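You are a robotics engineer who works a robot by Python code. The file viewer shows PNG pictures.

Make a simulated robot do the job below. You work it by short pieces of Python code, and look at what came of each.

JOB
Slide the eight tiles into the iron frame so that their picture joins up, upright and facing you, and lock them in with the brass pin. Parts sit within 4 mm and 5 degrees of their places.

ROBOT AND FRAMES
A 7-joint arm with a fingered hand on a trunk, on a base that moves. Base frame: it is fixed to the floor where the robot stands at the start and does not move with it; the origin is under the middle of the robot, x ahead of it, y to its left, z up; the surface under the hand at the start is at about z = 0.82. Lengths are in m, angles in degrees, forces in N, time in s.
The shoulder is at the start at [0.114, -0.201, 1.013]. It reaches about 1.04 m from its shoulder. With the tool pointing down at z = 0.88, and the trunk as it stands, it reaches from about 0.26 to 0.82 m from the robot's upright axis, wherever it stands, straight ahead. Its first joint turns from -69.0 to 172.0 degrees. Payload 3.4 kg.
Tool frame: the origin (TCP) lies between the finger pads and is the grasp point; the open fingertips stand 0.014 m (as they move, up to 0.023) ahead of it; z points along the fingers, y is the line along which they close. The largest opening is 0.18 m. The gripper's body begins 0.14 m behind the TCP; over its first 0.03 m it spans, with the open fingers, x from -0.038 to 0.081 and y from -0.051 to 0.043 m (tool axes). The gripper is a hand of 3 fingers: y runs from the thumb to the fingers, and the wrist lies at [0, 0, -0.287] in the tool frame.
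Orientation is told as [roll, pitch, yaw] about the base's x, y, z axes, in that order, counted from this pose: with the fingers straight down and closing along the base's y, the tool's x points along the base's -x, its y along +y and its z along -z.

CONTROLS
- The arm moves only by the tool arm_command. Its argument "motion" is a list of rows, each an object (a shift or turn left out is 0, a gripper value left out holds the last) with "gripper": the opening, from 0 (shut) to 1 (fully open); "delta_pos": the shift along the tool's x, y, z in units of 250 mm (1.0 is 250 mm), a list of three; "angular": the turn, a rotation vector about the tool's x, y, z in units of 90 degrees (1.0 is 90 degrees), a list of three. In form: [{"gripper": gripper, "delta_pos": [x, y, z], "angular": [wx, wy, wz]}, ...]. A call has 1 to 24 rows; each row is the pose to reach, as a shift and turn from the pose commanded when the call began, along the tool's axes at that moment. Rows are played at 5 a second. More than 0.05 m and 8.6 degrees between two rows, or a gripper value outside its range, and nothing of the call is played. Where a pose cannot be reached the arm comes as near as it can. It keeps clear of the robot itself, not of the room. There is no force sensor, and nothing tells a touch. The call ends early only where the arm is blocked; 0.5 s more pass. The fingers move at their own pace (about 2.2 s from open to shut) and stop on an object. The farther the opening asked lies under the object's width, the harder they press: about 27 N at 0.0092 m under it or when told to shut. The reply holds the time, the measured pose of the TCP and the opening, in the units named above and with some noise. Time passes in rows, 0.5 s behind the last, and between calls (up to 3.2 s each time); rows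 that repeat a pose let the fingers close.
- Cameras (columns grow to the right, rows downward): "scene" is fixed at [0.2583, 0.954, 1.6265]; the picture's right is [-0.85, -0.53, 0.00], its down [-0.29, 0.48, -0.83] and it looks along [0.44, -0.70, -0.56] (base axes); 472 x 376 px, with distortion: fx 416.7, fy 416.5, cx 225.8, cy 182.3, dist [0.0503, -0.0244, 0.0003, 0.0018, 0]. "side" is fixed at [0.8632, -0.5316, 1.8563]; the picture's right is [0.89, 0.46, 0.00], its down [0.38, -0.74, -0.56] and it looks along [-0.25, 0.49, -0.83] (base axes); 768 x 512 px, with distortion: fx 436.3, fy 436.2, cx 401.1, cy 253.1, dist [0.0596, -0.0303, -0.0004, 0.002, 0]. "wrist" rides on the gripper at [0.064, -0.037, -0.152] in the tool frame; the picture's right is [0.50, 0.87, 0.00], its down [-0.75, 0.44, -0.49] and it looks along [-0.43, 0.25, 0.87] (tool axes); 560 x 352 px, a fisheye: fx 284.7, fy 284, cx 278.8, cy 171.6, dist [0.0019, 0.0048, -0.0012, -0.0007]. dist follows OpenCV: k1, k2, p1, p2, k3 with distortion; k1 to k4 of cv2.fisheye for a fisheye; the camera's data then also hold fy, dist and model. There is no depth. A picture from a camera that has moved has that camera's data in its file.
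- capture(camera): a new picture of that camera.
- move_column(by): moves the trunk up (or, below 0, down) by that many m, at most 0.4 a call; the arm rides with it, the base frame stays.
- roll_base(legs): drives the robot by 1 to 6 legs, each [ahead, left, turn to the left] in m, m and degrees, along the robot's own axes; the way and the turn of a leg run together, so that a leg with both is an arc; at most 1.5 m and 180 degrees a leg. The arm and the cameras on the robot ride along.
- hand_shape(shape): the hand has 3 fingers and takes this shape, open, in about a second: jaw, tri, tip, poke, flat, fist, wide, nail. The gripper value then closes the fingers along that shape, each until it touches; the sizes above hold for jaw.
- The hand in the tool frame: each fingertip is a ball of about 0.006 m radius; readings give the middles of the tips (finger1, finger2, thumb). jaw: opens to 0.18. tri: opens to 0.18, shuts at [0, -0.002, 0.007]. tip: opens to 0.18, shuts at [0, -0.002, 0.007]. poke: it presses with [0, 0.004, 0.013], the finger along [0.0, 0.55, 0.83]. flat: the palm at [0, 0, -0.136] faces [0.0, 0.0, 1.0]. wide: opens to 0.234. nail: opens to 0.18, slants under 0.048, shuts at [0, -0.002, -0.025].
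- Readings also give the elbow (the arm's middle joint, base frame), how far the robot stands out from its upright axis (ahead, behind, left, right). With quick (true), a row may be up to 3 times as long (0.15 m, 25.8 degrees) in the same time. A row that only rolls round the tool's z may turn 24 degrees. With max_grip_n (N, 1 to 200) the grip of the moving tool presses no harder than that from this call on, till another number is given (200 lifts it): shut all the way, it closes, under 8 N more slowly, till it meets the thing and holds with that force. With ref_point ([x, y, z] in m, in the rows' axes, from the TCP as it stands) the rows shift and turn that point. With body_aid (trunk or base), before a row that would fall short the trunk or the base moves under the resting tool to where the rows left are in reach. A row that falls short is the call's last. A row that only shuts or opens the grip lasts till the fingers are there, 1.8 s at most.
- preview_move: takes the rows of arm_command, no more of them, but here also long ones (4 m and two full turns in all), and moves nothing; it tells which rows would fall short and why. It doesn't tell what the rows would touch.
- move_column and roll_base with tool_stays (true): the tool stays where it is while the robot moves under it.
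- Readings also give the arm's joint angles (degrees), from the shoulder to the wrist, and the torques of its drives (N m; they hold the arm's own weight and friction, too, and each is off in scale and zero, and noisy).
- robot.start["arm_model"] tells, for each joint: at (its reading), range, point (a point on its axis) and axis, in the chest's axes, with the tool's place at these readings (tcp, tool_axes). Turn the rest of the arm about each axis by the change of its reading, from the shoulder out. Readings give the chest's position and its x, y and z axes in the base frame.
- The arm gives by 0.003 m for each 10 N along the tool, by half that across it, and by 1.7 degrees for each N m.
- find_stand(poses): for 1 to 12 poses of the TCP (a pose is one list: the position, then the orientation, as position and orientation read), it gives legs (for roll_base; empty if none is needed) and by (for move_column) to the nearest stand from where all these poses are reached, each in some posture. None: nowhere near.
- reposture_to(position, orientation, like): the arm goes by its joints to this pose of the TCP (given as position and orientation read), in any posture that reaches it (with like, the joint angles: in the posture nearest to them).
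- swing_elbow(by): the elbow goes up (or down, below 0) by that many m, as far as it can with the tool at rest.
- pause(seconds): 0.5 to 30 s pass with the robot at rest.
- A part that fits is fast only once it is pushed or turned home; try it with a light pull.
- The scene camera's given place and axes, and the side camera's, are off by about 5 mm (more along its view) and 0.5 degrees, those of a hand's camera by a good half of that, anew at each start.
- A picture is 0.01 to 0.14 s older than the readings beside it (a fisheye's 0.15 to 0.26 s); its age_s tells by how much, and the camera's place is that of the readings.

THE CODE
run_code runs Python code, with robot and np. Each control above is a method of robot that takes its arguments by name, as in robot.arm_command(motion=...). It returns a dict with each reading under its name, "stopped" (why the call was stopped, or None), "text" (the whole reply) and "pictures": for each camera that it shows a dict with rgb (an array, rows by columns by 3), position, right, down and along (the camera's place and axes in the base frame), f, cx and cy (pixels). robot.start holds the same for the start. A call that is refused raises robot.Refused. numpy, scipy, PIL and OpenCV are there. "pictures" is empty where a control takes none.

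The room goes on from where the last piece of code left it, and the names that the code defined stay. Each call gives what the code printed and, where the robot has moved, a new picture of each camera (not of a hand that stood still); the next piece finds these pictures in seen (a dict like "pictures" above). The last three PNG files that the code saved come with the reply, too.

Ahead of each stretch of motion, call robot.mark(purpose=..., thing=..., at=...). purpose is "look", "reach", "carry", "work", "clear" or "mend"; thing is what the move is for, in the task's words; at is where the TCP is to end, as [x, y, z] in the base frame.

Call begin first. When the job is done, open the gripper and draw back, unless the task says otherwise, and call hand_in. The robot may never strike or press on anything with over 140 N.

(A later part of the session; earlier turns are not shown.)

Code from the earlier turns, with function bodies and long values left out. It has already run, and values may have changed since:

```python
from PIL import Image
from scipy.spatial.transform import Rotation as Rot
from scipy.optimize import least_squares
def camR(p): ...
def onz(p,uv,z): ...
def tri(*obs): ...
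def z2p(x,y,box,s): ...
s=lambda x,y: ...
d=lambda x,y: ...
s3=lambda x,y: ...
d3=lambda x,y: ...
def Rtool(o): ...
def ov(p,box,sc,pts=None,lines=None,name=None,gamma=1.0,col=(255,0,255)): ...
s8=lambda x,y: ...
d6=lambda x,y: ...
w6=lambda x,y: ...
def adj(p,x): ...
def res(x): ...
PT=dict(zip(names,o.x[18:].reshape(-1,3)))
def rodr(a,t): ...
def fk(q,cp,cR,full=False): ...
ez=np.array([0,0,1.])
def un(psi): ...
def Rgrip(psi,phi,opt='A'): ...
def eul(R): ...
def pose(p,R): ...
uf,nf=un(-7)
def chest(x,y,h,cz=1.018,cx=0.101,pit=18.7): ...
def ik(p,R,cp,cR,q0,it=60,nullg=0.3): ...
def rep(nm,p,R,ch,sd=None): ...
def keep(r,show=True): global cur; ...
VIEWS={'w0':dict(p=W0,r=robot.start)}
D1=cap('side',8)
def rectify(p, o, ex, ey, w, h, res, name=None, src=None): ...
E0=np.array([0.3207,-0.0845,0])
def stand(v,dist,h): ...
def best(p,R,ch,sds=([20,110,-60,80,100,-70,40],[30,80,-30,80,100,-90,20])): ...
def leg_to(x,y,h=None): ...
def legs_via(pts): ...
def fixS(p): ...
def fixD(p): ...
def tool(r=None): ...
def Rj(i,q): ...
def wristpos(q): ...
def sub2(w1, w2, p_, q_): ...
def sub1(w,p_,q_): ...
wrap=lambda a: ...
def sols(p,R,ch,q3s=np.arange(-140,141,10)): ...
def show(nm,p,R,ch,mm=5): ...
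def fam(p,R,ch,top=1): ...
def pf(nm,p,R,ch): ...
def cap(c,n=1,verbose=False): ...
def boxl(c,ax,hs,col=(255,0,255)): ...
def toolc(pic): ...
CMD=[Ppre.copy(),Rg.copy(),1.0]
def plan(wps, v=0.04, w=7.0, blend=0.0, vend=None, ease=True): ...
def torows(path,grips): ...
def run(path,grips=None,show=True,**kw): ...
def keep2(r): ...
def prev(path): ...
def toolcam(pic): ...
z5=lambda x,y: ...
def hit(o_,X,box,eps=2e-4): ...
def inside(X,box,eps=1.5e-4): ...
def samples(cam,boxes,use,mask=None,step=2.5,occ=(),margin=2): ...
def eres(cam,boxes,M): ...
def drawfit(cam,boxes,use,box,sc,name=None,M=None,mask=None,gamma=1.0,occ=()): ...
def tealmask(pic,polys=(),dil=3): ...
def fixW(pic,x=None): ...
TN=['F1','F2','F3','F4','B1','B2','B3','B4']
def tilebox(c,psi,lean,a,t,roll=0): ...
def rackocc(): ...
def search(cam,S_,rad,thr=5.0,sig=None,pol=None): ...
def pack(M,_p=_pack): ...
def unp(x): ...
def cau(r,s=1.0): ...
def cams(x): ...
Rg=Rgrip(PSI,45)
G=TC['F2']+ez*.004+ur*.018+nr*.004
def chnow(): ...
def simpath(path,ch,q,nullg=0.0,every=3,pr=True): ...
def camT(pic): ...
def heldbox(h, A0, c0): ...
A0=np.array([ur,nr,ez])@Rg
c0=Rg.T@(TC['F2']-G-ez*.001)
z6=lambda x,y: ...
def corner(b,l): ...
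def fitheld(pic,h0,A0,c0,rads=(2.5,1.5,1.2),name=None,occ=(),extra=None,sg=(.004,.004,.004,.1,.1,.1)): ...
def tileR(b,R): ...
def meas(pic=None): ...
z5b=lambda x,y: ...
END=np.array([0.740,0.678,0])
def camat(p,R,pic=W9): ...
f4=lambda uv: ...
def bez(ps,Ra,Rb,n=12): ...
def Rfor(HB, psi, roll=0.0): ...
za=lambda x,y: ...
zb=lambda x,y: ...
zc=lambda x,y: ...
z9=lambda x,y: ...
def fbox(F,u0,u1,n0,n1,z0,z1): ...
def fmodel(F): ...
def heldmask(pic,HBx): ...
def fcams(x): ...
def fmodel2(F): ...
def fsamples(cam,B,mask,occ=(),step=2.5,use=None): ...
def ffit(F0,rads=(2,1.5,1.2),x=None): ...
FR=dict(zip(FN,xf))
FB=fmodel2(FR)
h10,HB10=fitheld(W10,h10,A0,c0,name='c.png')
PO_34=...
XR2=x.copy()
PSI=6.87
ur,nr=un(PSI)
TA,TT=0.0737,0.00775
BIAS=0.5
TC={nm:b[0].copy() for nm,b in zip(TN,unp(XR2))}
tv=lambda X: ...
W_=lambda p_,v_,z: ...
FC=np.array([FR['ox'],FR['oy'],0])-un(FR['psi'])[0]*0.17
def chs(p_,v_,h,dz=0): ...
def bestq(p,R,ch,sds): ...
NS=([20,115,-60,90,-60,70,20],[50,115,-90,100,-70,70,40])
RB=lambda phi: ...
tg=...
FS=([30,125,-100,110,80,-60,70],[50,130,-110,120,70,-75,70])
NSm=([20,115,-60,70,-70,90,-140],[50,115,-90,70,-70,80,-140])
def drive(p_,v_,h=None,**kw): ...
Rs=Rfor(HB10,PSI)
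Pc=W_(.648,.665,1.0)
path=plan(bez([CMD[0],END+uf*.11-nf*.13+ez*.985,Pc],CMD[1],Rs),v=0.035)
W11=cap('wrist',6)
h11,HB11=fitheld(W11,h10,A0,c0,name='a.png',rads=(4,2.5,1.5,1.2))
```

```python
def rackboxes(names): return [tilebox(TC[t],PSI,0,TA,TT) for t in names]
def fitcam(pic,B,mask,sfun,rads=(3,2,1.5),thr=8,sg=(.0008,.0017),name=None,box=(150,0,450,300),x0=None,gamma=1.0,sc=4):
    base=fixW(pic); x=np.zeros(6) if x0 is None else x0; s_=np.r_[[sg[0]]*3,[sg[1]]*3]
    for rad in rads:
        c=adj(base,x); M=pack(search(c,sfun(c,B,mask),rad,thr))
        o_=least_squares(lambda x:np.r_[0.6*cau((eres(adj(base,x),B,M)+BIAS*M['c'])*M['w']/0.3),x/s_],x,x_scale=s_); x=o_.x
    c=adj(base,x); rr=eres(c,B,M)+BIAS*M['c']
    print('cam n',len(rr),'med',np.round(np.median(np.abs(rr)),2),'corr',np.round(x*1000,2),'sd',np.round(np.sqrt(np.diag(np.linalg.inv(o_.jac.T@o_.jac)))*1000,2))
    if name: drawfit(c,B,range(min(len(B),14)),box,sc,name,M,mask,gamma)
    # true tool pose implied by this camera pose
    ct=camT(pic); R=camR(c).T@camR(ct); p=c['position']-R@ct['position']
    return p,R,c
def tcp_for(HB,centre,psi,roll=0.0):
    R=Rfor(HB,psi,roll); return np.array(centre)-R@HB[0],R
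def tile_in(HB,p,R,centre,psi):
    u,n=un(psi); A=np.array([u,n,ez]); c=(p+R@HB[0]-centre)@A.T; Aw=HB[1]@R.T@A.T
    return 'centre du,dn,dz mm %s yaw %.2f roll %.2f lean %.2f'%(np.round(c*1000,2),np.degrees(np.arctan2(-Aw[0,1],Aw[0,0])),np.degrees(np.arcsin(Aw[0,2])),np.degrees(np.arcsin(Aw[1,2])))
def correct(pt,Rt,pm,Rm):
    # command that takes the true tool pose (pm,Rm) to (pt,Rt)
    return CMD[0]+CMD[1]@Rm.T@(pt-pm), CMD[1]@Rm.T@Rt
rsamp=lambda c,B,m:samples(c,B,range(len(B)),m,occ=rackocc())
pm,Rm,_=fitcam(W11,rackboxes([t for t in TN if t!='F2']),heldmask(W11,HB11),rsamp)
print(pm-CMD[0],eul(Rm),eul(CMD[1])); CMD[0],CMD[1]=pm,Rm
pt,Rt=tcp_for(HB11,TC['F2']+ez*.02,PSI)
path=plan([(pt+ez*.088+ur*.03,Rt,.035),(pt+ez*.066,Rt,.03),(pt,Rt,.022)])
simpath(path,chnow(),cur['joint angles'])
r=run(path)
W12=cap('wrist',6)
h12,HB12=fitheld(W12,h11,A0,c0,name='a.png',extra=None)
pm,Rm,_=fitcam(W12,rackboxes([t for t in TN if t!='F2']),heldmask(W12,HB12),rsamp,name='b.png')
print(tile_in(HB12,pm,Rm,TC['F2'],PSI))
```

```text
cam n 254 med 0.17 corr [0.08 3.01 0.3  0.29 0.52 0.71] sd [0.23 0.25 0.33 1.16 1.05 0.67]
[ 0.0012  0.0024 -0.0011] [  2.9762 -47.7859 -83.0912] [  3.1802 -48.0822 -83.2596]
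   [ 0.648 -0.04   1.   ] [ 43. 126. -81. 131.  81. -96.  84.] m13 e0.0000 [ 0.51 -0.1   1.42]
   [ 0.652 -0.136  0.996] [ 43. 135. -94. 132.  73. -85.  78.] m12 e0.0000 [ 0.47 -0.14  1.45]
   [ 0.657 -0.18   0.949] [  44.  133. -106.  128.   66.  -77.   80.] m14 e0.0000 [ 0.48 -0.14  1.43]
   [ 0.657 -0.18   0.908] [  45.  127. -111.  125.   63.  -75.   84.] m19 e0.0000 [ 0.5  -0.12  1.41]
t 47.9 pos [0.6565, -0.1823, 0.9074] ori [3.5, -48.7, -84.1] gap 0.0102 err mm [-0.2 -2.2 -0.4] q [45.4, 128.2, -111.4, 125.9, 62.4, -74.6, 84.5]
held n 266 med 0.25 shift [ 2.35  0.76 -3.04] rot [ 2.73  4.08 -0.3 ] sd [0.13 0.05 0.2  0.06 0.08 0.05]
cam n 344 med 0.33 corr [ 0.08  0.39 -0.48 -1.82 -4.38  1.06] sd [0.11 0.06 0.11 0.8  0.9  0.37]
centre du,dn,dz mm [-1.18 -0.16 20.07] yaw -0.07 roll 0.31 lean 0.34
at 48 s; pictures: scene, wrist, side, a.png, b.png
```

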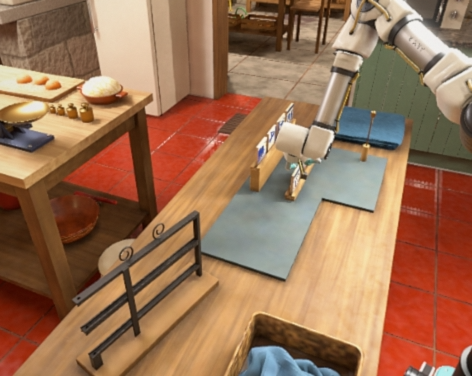

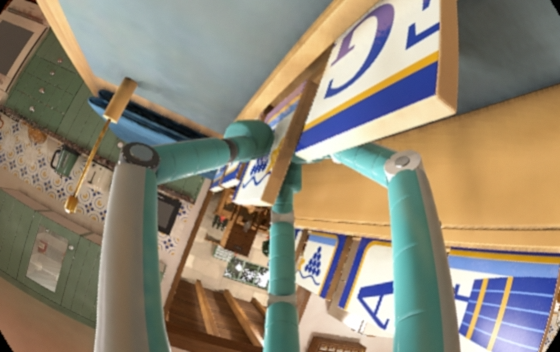

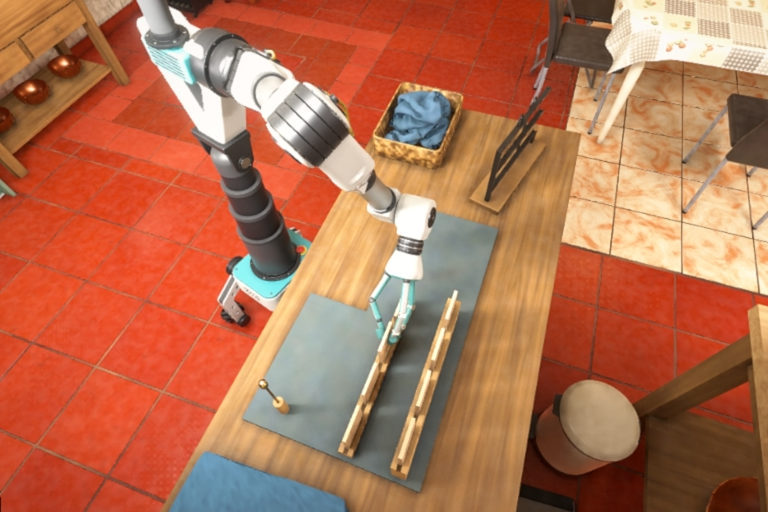

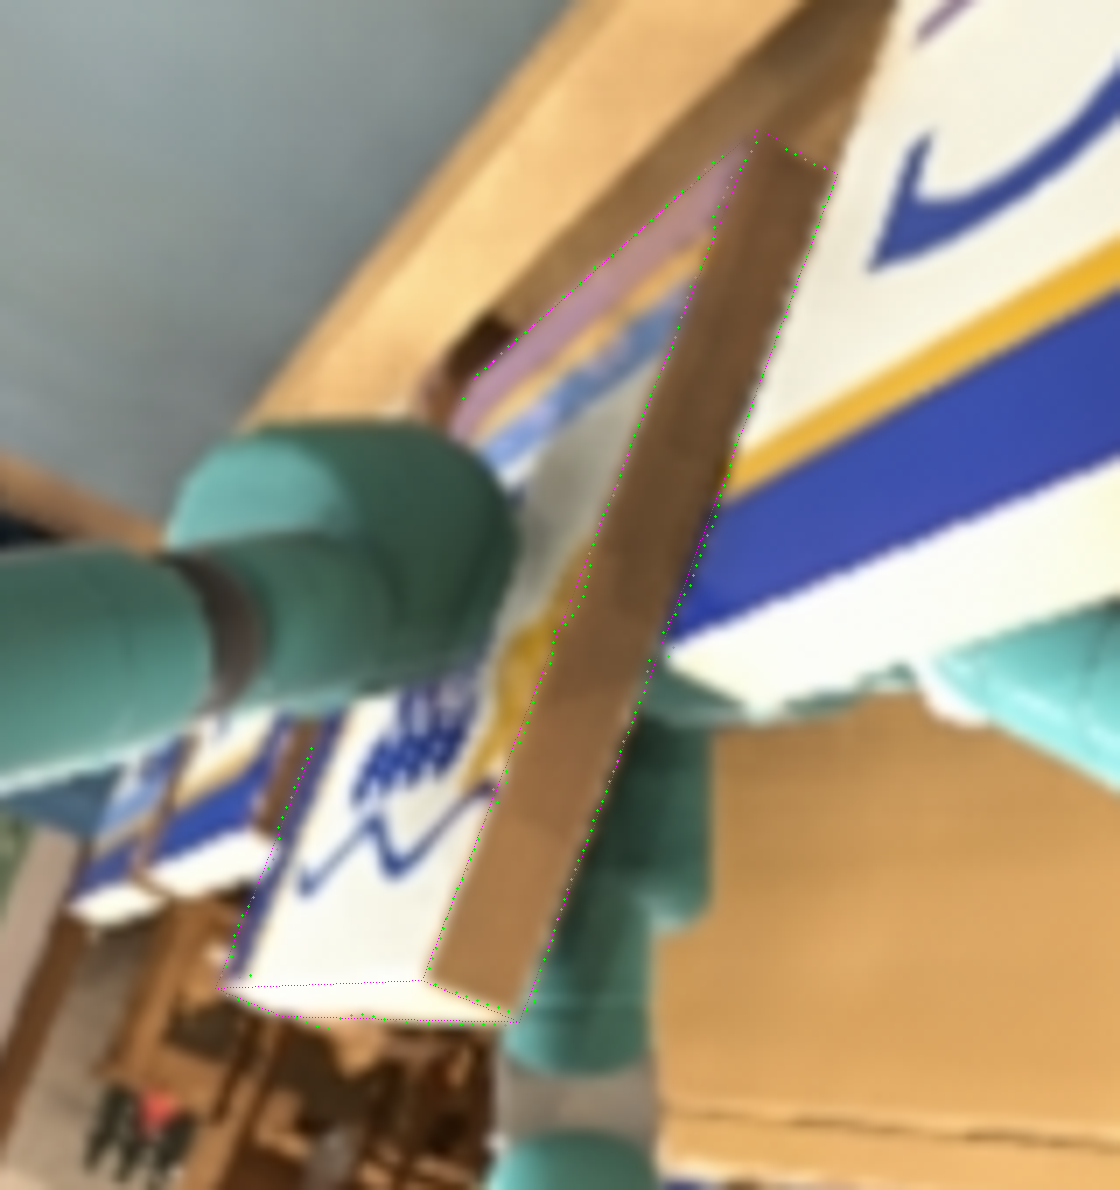

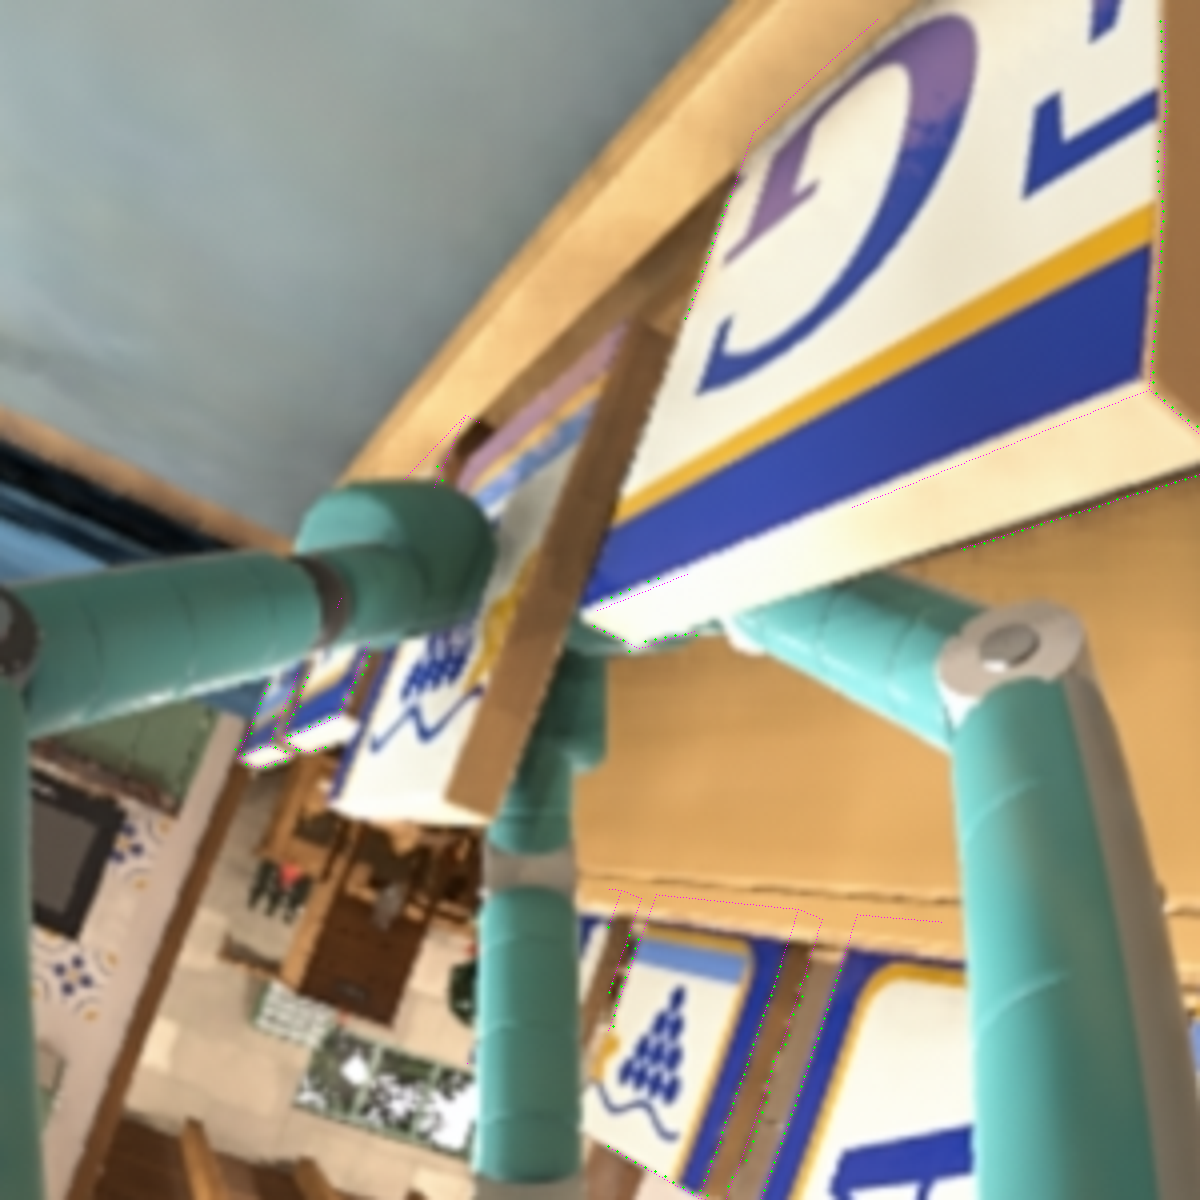

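```python
pt,Rt=tcp_for(HB12,TC['F2']+ez*.0003,PSI); pc,Rc=correct(pt,Rt,pm,Rm)
r=run(plan([(pc+ez*.012,Rc,.008),(pc,Rc,.005)],ease=False))
W13=cap('wrist',4); h13,HB13=fitheld(W13,h12,A0,c0,name='a.png',occ=())
pm,Rm,_=fitcam(W13,rackboxes([t for t in TN if t!='F2']),heldmask(W13,HB13),rsamp)
print(tile_in(HB13,pm,Rm,TC['F2'],PSI))
```

```text
t 49.3 pos [0.6573, -0.1803, 0.8877] ori [2.6, -48.8, -83.5] gap 0.0103 err mm [ 0.7 -1.5 -0.3] q [45.6, 125.1, -113.1, 124.0, 62.2, -73.5, 85.7]
held n 185 med 0.18 shift [-2.78  2.14  3.8 ] rot [ 4.11  3.16 -0.25] sd [0.22 0.07 0.34 0.09 0.11 0.05]
cam n 406 med 0.22 corr [ 0.49  0.18  0.4  -0.26  0.46  0.13] sd [0.08 0.06 0.07 0.59 0.66 0.3 ]
centre du,dn,dz mm [-7.46  2.65  0.53] yaw -1.23 roll -0.69 lean -1.27
at 49 s; pictures: scene, wrist, side, a.png
```

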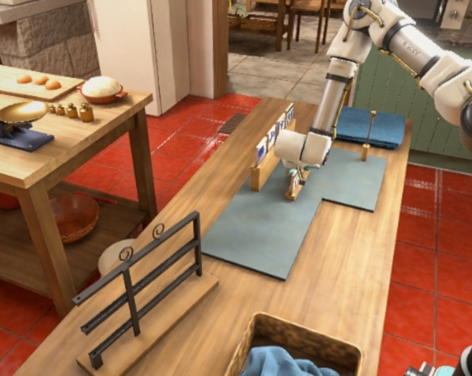

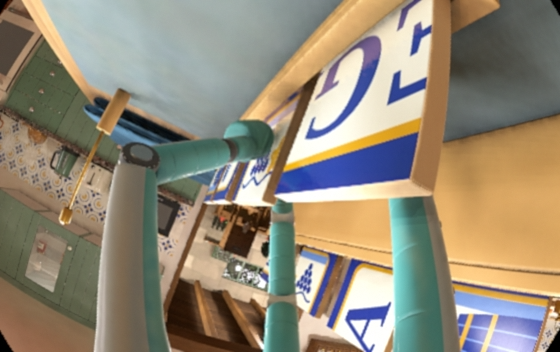

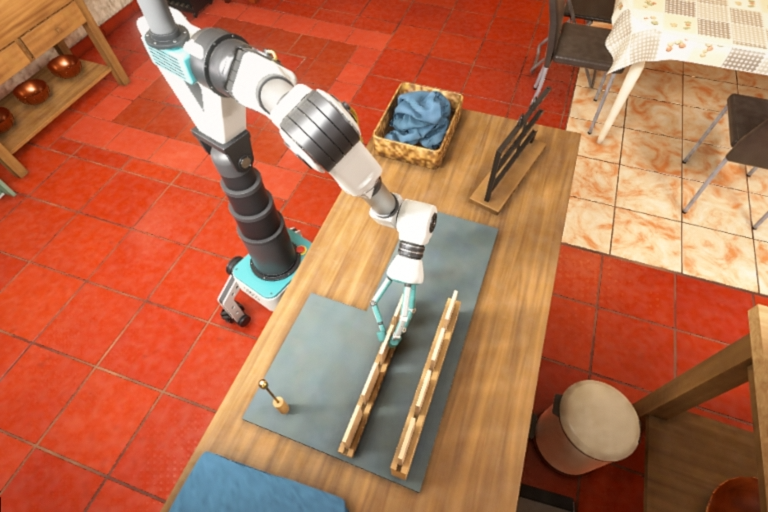

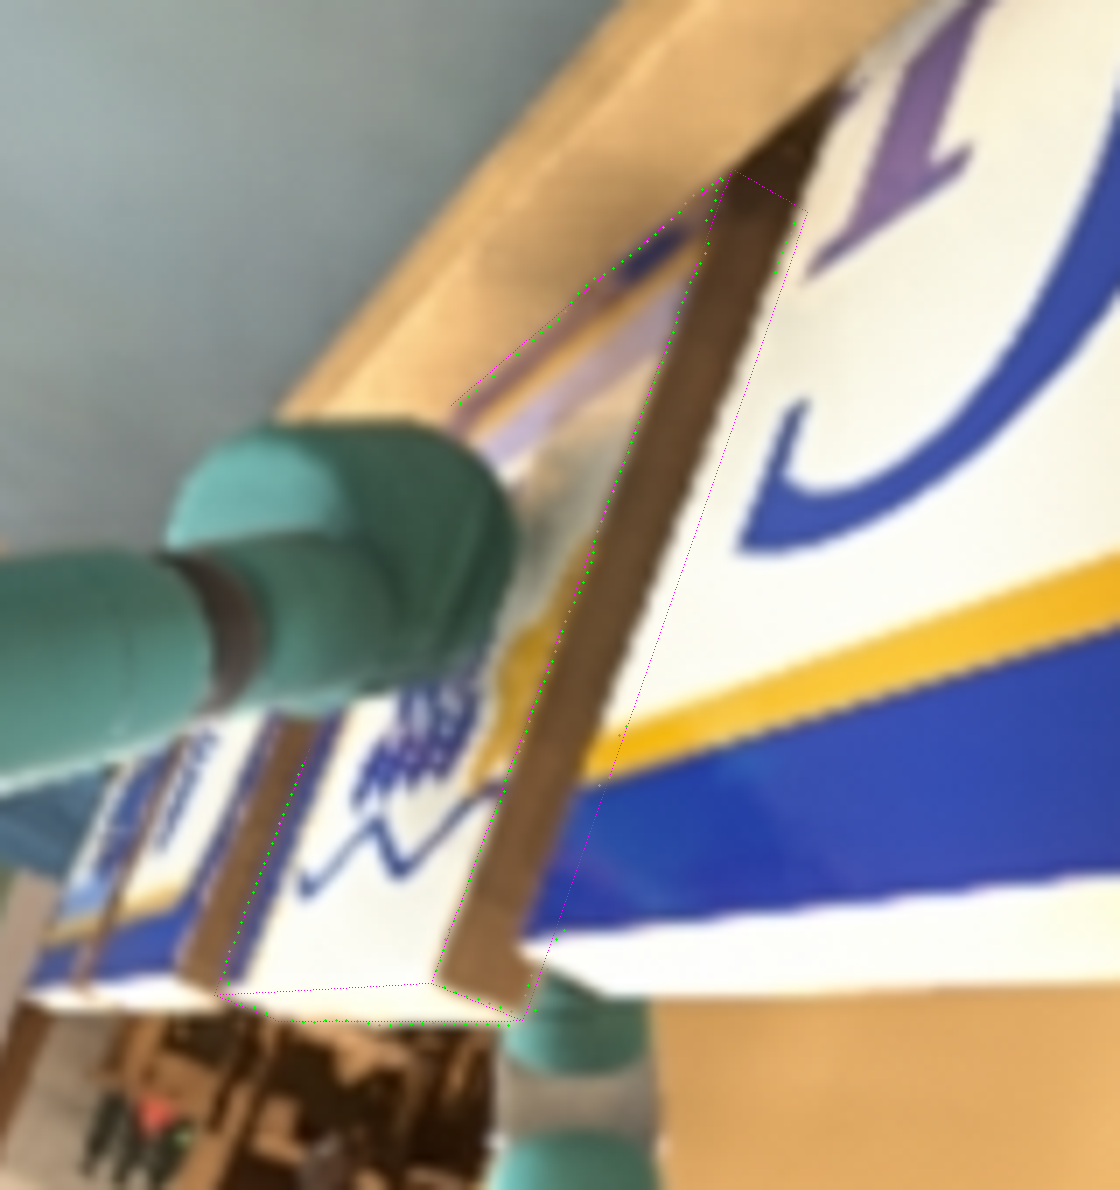

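```python
robot.mark(purpose='clear',thing='tile with the right-hand grapes',at=[float(v) for v in CMD[0]+ez*.19+ur*.17])
zt=CMD[1][:,2].copy(); p_=CMD[0].copy()
path=[(CMD[0].copy(),CMD[1].copy())]+plan([(p_-zt*.06,CMD[1],.025),(p_+ez*.19+ur*.17,Rgrip(PSI,35),.04)])
r=run(path,0.19)
Rp=Rgrip(FR['psi'],0); Ppick=FC+ez*1.16
for sd_ in([-37,125,8,46,-46,87,-123],[20,115,-60,60,-70,90,-125],[50,105,-80,60,-80,100,-125]):
    q,e,m,el=ik(Ppick,Rp,*chnow(),sd_,it=20,nullg=0); print(np.round(q),e,m,el)
q0=np.array(cur['joint angles']); qt,_,_,_=ik(Ppick,Rp,*chnow(),[10,115,-50,60,-70,90,-125],it=20,nullg=0); print(qt)
for s_ in np.linspace(0,1,11):
    pp,RR,pts,_=fk(q0+(qt-q0)*s_,*chnow(),True); print(np.round(pp,2),np.round(RR[:,2],2),np.round(pts[5],2),np.round(pts[3],2))
W14=cap('wrist',4); drawfit(fixW(W14),rackboxes(TN),range(8),(200,0,440,200),5,'a.png',occ=rackocc())
```

```text
t 52.7 pos [0.6355, -0.0131, 1.0809] ori [0.1, -35.3, -83.3] gap 0.0341 err mm [-0.8 -3.1  2.9] q [51.2, 137.7, -68.9, 132.1, 95.9, -99.0, 72.9]
[ -40.  128.    9.   41.  -44.   90. -124.] 4.1955505213339776e-16 18.97886177913449 [0.5189 0.2133 1.4263]
[ -41.  126.   17.   40.  -50.   92. -122.] 4.846031413813012e-16 21.027431931136917 [0.5246 0.211  1.4164]
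[  93.   60.  -43.   40. -130.  115. -122.] 0.040234846660072446 0.0 [0.5456 0.2371 1.2942]
[ -40.6333  126.7001   13.8243   39.9659  -47.744    90.9054 -122.8203]
[ 0.63 -0.02  1.08] [ 0.07 -0.57 -0.82] [0.61 0.15 1.32] [ 0.45 -0.16  1.44]
[0.78 0.08 1.14] [ 0.46 -0.34 -0.82] [0.64 0.18 1.37] [ 0.46 -0.12  1.47]
[0.88 0.21 1.24] [ 0.76 -0.04 -0.65] [0.66 0.22 1.42] [ 0.46 -0.08  1.49]
[0.92 0.35 1.35] [ 0.86  0.29 -0.41] [0.67 0.27 1.47] [ 0.47 -0.04  1.51]
[0.89 0.49 1.43] [ 0.77  0.59 -0.24] [0.67 0.31 1.5 ] [0.48 0.   1.51]
[0.83 0.6  1.45] [ 0.54  0.81 -0.21] [0.67 0.36 1.51] [0.49 0.04 1.51]
[0.76 0.66 1.43] [ 0.3   0.9  -0.32] [0.67 0.41 1.52] [0.5  0.09 1.51]
[0.71 0.68 1.36] [ 0.12  0.84 -0.53] [0.67 0.44 1.51] [0.5  0.12 1.49]
[0.69 0.66 1.28] [ 0.03  0.65 -0.76] [0.68 0.48 1.5 ] [0.51 0.16 1.47]
[0.7  0.6  1.21] [ 0.01  0.35 -0.94] [0.69 0.5  1.48] [0.52 0.19 1.45]
[0.72 0.51 1.16] [ 0. -0. -1.] [0.72 0.51 1.45] [0.52 0.21 1.42]
at 53 s; pictures: scene, wrist, side, a.png
```

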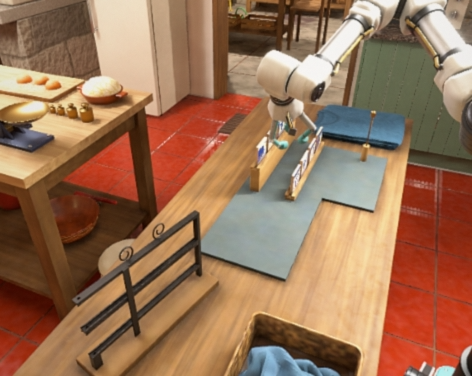

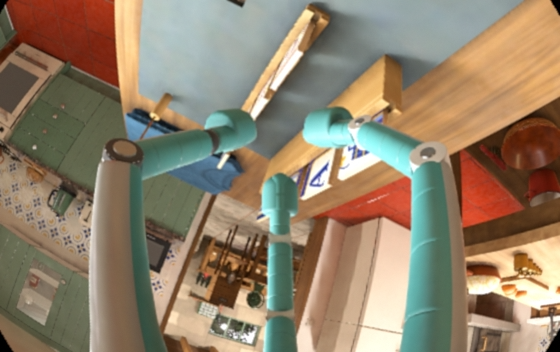

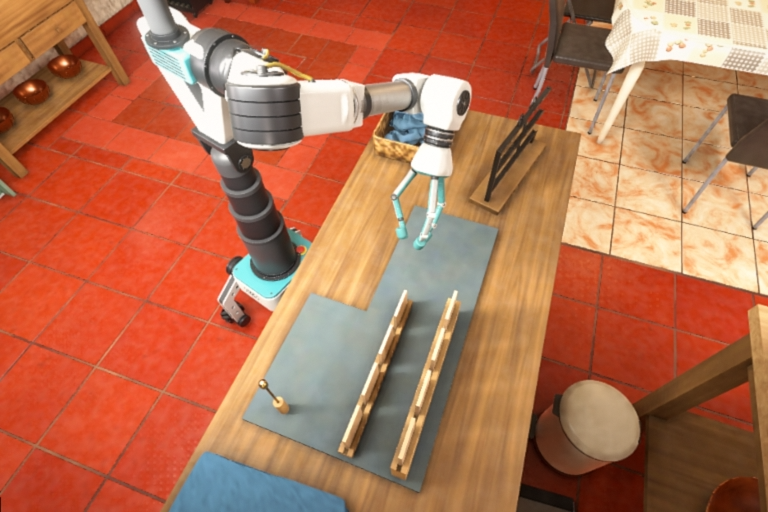

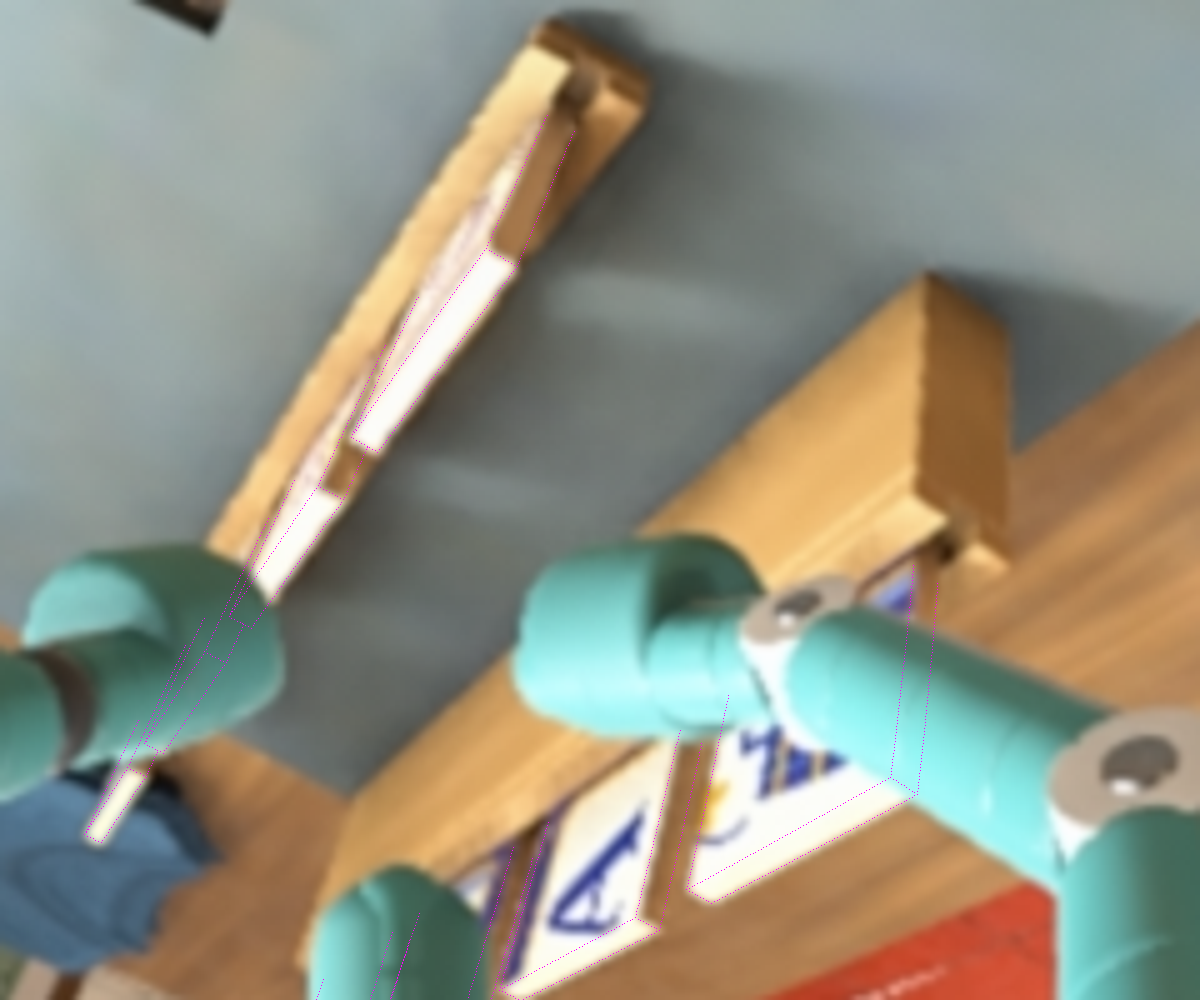

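```python
def repost(p,R,q):
    r=keep(robot.reposture_to(position=[float(v) for v in p],orientation=[float(v) for v in eul(R)],like=[float(v) for v in q]),False)
    CMD[0],CMD[1]=np.array(p,float),R.copy(); keep2(r); return r
robot.mark(purpose='reach',thing='iron frame',at=[float(v) for v in FC+ez*1.03])
r=repost(Ppick,Rp,qt)
W15=cap('wrist',6); VIEWS['w15']=dict(p=W15,r=cur,mask=tealmask(W15,PO_34))
pm,Rm,c=fitcam(W15,FB,VIEWS['w15']['mask'],lambda c,B,m:samples(c,B,[2,12,13],m),name='a.png',box=(130,0,470,352),gamma=.7)
print(pm-CMD[0],eul(Rm))
```

```text
Traceback (most recent call last):
  File "code45", line 6, in <module>
    r=repost(Ppick,Rp,qt)
  File "code45", line 3, in repost
    r=keep(robot.reposture_to(position=[float(v) for v in p],orientation=[float(v) for v in eul(R)],like=[float(v) for v in q]),False)
           ~~~~~~~~~~~~~~~~~~^^^^^^^^^^^^^^^^^^^^^^^^^^^^^^^^^^^^^^^^^^^^^^^^^^^^^^^^^^^^^^^^^^^^^^^^^^^^^^^^^^^^^^^^^^^^^^^^^^
Refused: it found no way there; nothing moved
at 53 s; pictures: scene, wrist, side
```

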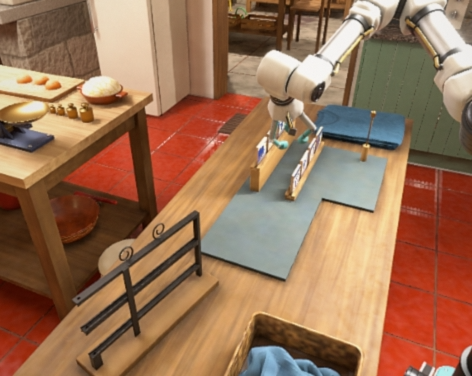

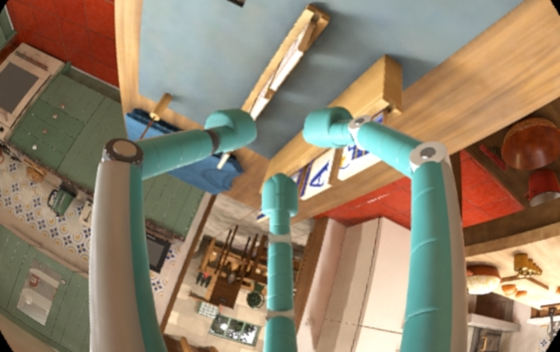

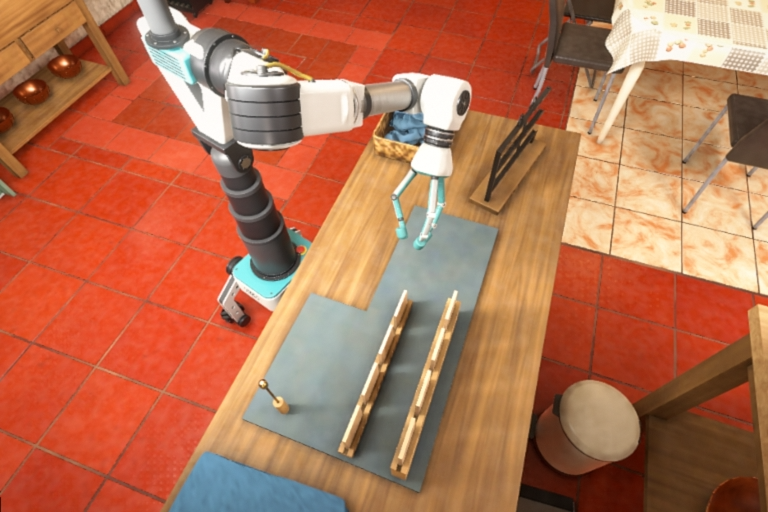

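```python
ok=False
for Pm in ([0.66,0.40,1.19],[0.62,0.33,1.21],[0.58,0.36,1.25]):
    Pm=np.array(Pm)
    b=bestq(Pm,Rp,chnow(),([-20,130,0,70,-60,95,-110],[20,125,-40,80,-70,95,-110])); print(Pm,b)
    if b is None: continue
    try:
        r=repost(Pm,Rp,b[1]); ok=True; break
    except robot.Refused as e: print(e)
```

```text
[0.66 0.4  1.19] (np.float64(24.381961122830234), array([  -0.976 ,  122.618 ,  -10.4715,   72.4745,  -55.2395,   88.8399, -111.6067]), array([0.5257, 0.0684, 1.4661]))
t 58.8 pos [0.6596, 0.3999, 1.1897] ori [0.0, -0.1, -96.8] gap 0.0341 err mm [-0.4 -0.1 -0.3] q [1.2, 122.3, -10.7, 74.2, -56.5, 89.4, -110.3]
at 59 s; pictures: scene, wrist, side
```

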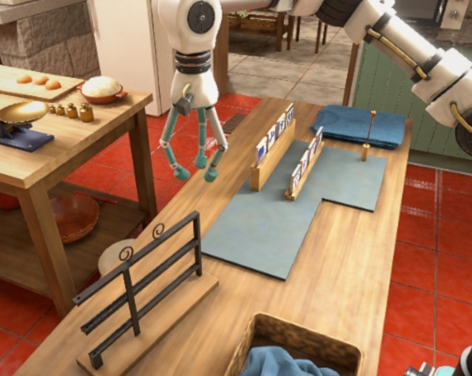

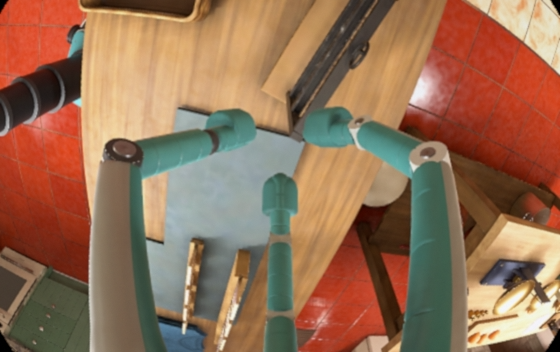

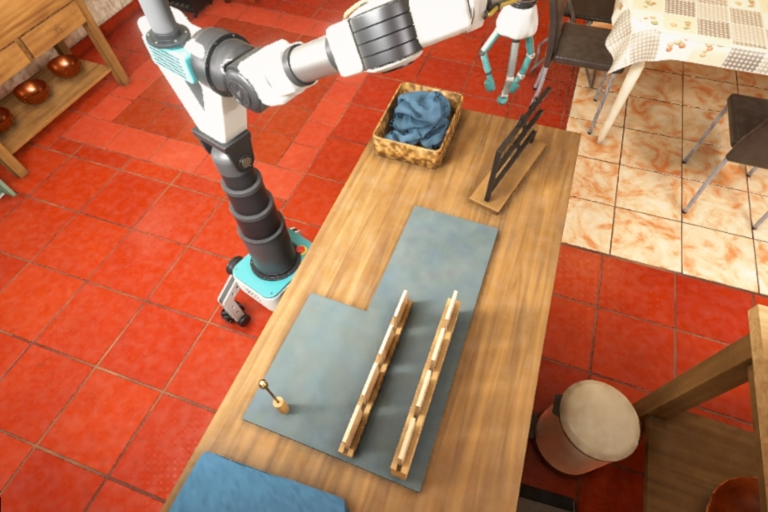

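```python
uf,nf=un(FR['psi']); FO=np.array([FR['ox'],FR['oy'],0])
GF=FO-uf*.172+nf*.0035+ez*1.031
robot.mark(purpose='reach',thing='iron frame',at=[float(v) for v in GF])
path=plan(bez([CMD[0],GF+ez*.14,GF+ez*.06],Rp,Rp,6)+[(GF,Rp,.02)],v=0.035)
simpath(path,chnow(),cur['joint angles'])
r=run(path,0.28)
W15=cap('wrist',6); S15=cap('scene',4); tq0=np.array(cur['joint torques']); print(tq0)
p,R=meas(W15); tips=p+np.array(cur['fingertips'])@R.T
drawfit(fixW(W15),FB,range(14),(150,0,450,300),4,'a.png',gamma=.7)
ov(fixS(S15),(60,150,240,376),5,tips,name='b.png')
```

```text
[0.667 0.413 1.187] [  -4.  122.   -8.   70.  -55.   89. -112.] m25 e0.0000 [0.53 0.08 1.46]
   [0.709 0.49  1.146] [ -31.  126.    3.   51.  -46.   86. -120.] m21 e0.0000 [0.53 0.18 1.44]
   [0.72 0.51 1.07] [ -42.  124.    6.   49.  -43.   79. -122.] m23 e0.0000 [0.53 0.21 1.4 ]
   [0.72  0.51  1.031] [ -45.  123.    7.   51.  -43.   75. -121.] m21 e0.0000 [0.54 0.21 1.39]
t 61.3 pos [0.7209, 0.5084, 1.0319] ori [0.0, -0.2, -96.8] gap 0.0497 err mm [ 1.2 -1.2  0.9] q [-42.6, 123.0, 5.4, 52.8, -44.1, 74.3, -120.2]
[14.56 17.27  4.77 -4.66  0.49 -0.03  0.08]
at 61 s; pictures: scene, wrist, side, a.png, b.png
```

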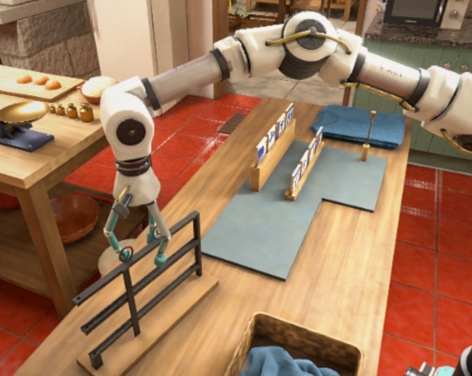

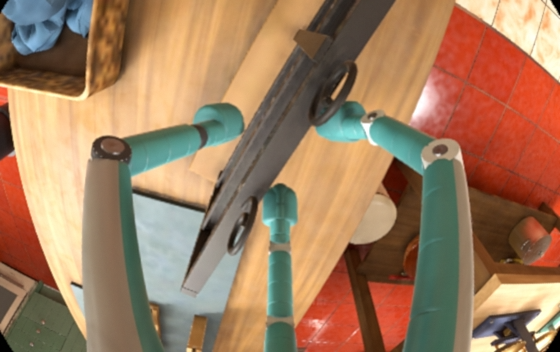

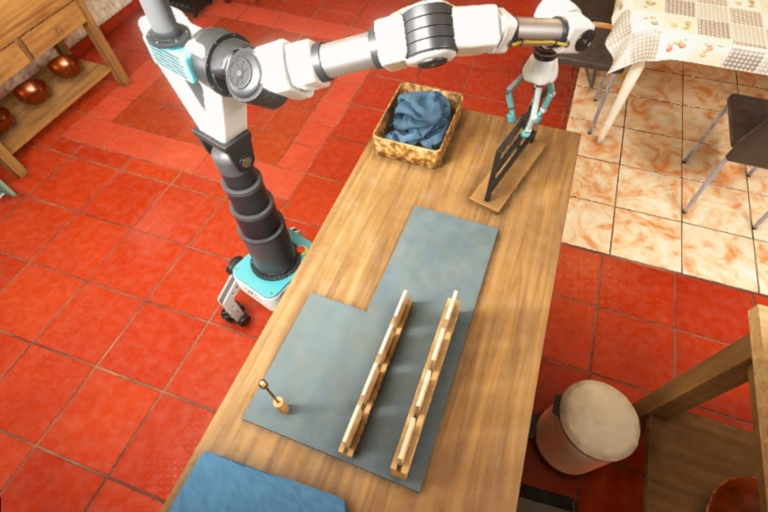

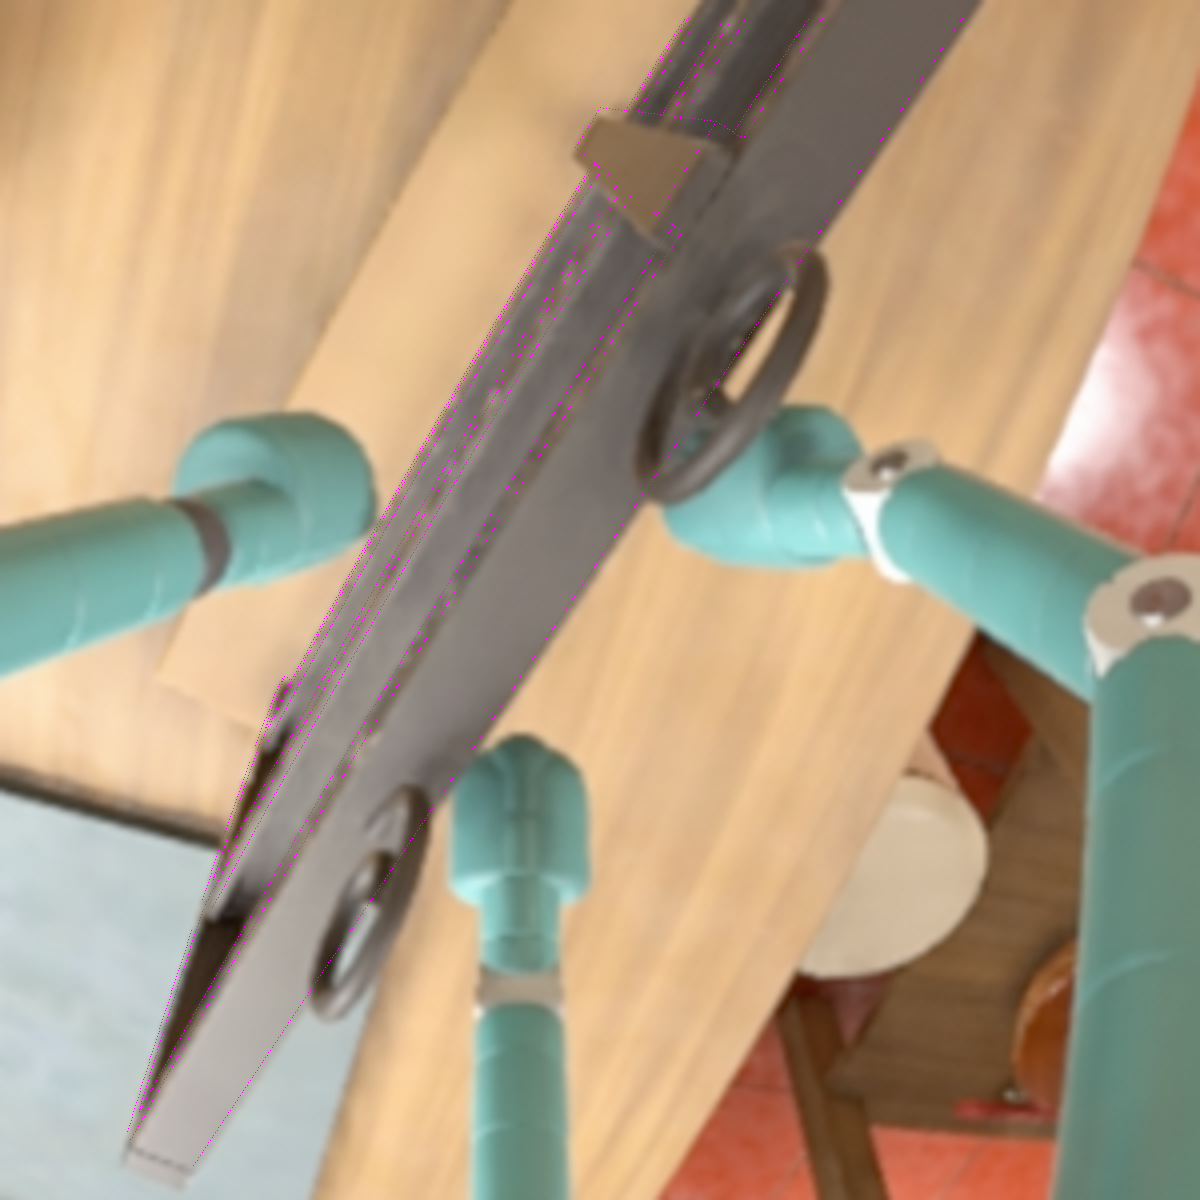

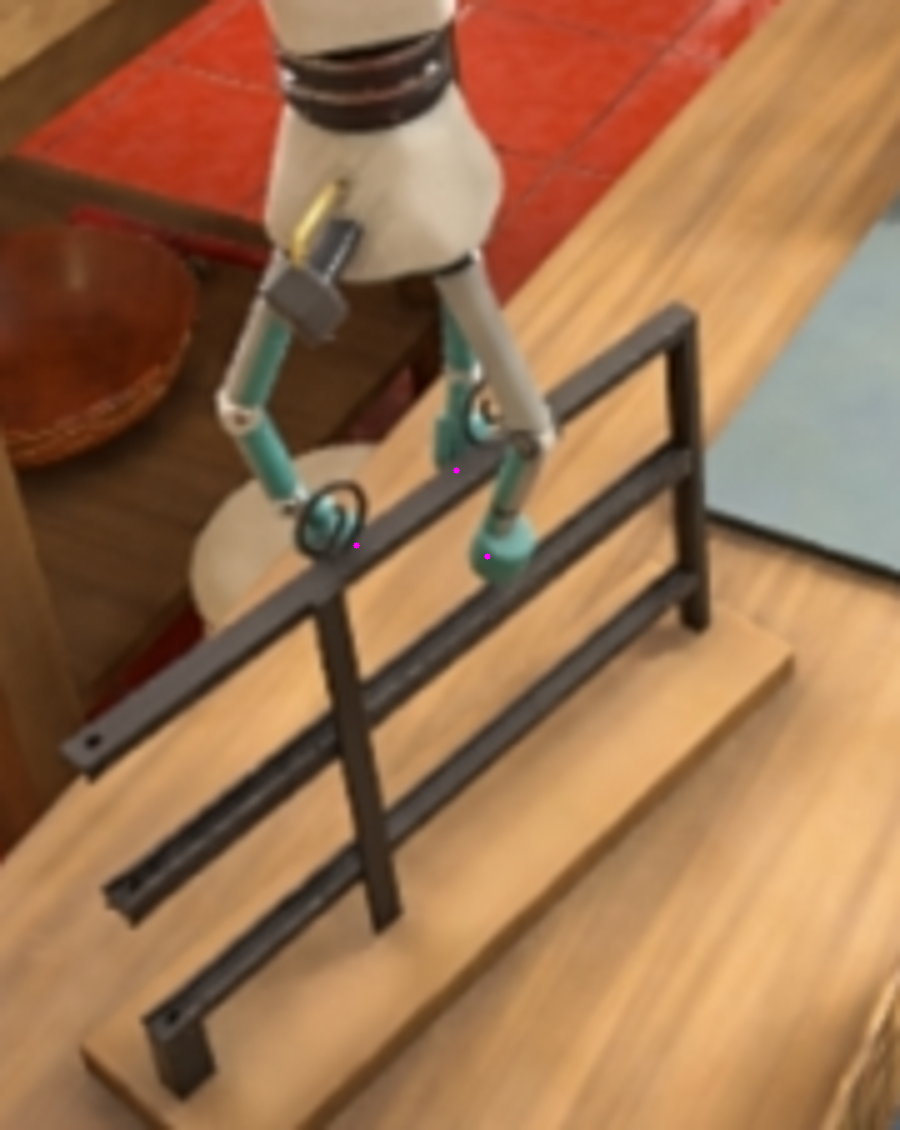

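```python
r=run([(GF,Rp)],0.0); print(r['fingertips'],r['joint torques'])
W16=cap('wrist',4); S16=cap('scene',4)
robot.mark(purpose='carry',thing='iron frame',at=[float(v) for v in W_(.46,.08,1.031)])
r=run(plan([(GF+ez*.012,Rp)],v=0.004,ease=False)); print(r['fingertips'],r['joint torques'],np.array(r['joint torques'])-tq0)
W17=cap('wrist',4); S17=cap('scene',4)
a=drawfit(fixS(S16),FB,range(15),(60,180,240,376),4); b=drawfit(fixS(S17),FB,range(15),(60,180,240,376),4)
Image.fromarray(np.hstack([a,b])).save('a.png')
a=ov(W16,(170,0,420,300),3,gamma=.7); b=ov(W17,(170,0,420,300),3,gamma=.7); Image.fromarray(np.hstack([a,b])).save('b.png')
```

```text
t 63.6 pos [0.7217, 0.5097, 1.0267] ori [0.0, -0.3, -96.6] gap 0.0038 err mm [ 2.   0.1 -4.3] q [-42.6, 122.9, 5.3, 53.2, -44.3, 73.9, -120.0]
[[0.0037, 0.0007, 0.0064], [-0.0027, 0.0012, 0.0057], [0.0002, -0.0065, 0.0049]] [19.26, 20.8, 6.42, -7.12, 0.85, -0.23, 0.08]
t 64.6 pos [0.7224, 0.5105, 1.0371] ori [0.1, -0.2, -96.6] gap 0.0039 err mm [ 2.7  0.9 -5.9] q [-41.2, 123.1, 5.0, 53.4, -44.7, 74.8, -119.7]
[[0.0037, 0.0007, 0.0064], [-0.0027, 0.0012, 0.0057], [0.0002, -0.0065, 0.0049]] [21.22, 24.33, 7.92, -8.15, 1.33, 0.13, 0.05] [ 6.66  7.06  3.15 -3.49  0.84  0.16 -0.03]
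at 65 s; pictures: scene, wrist, side, a.png, b.png
```

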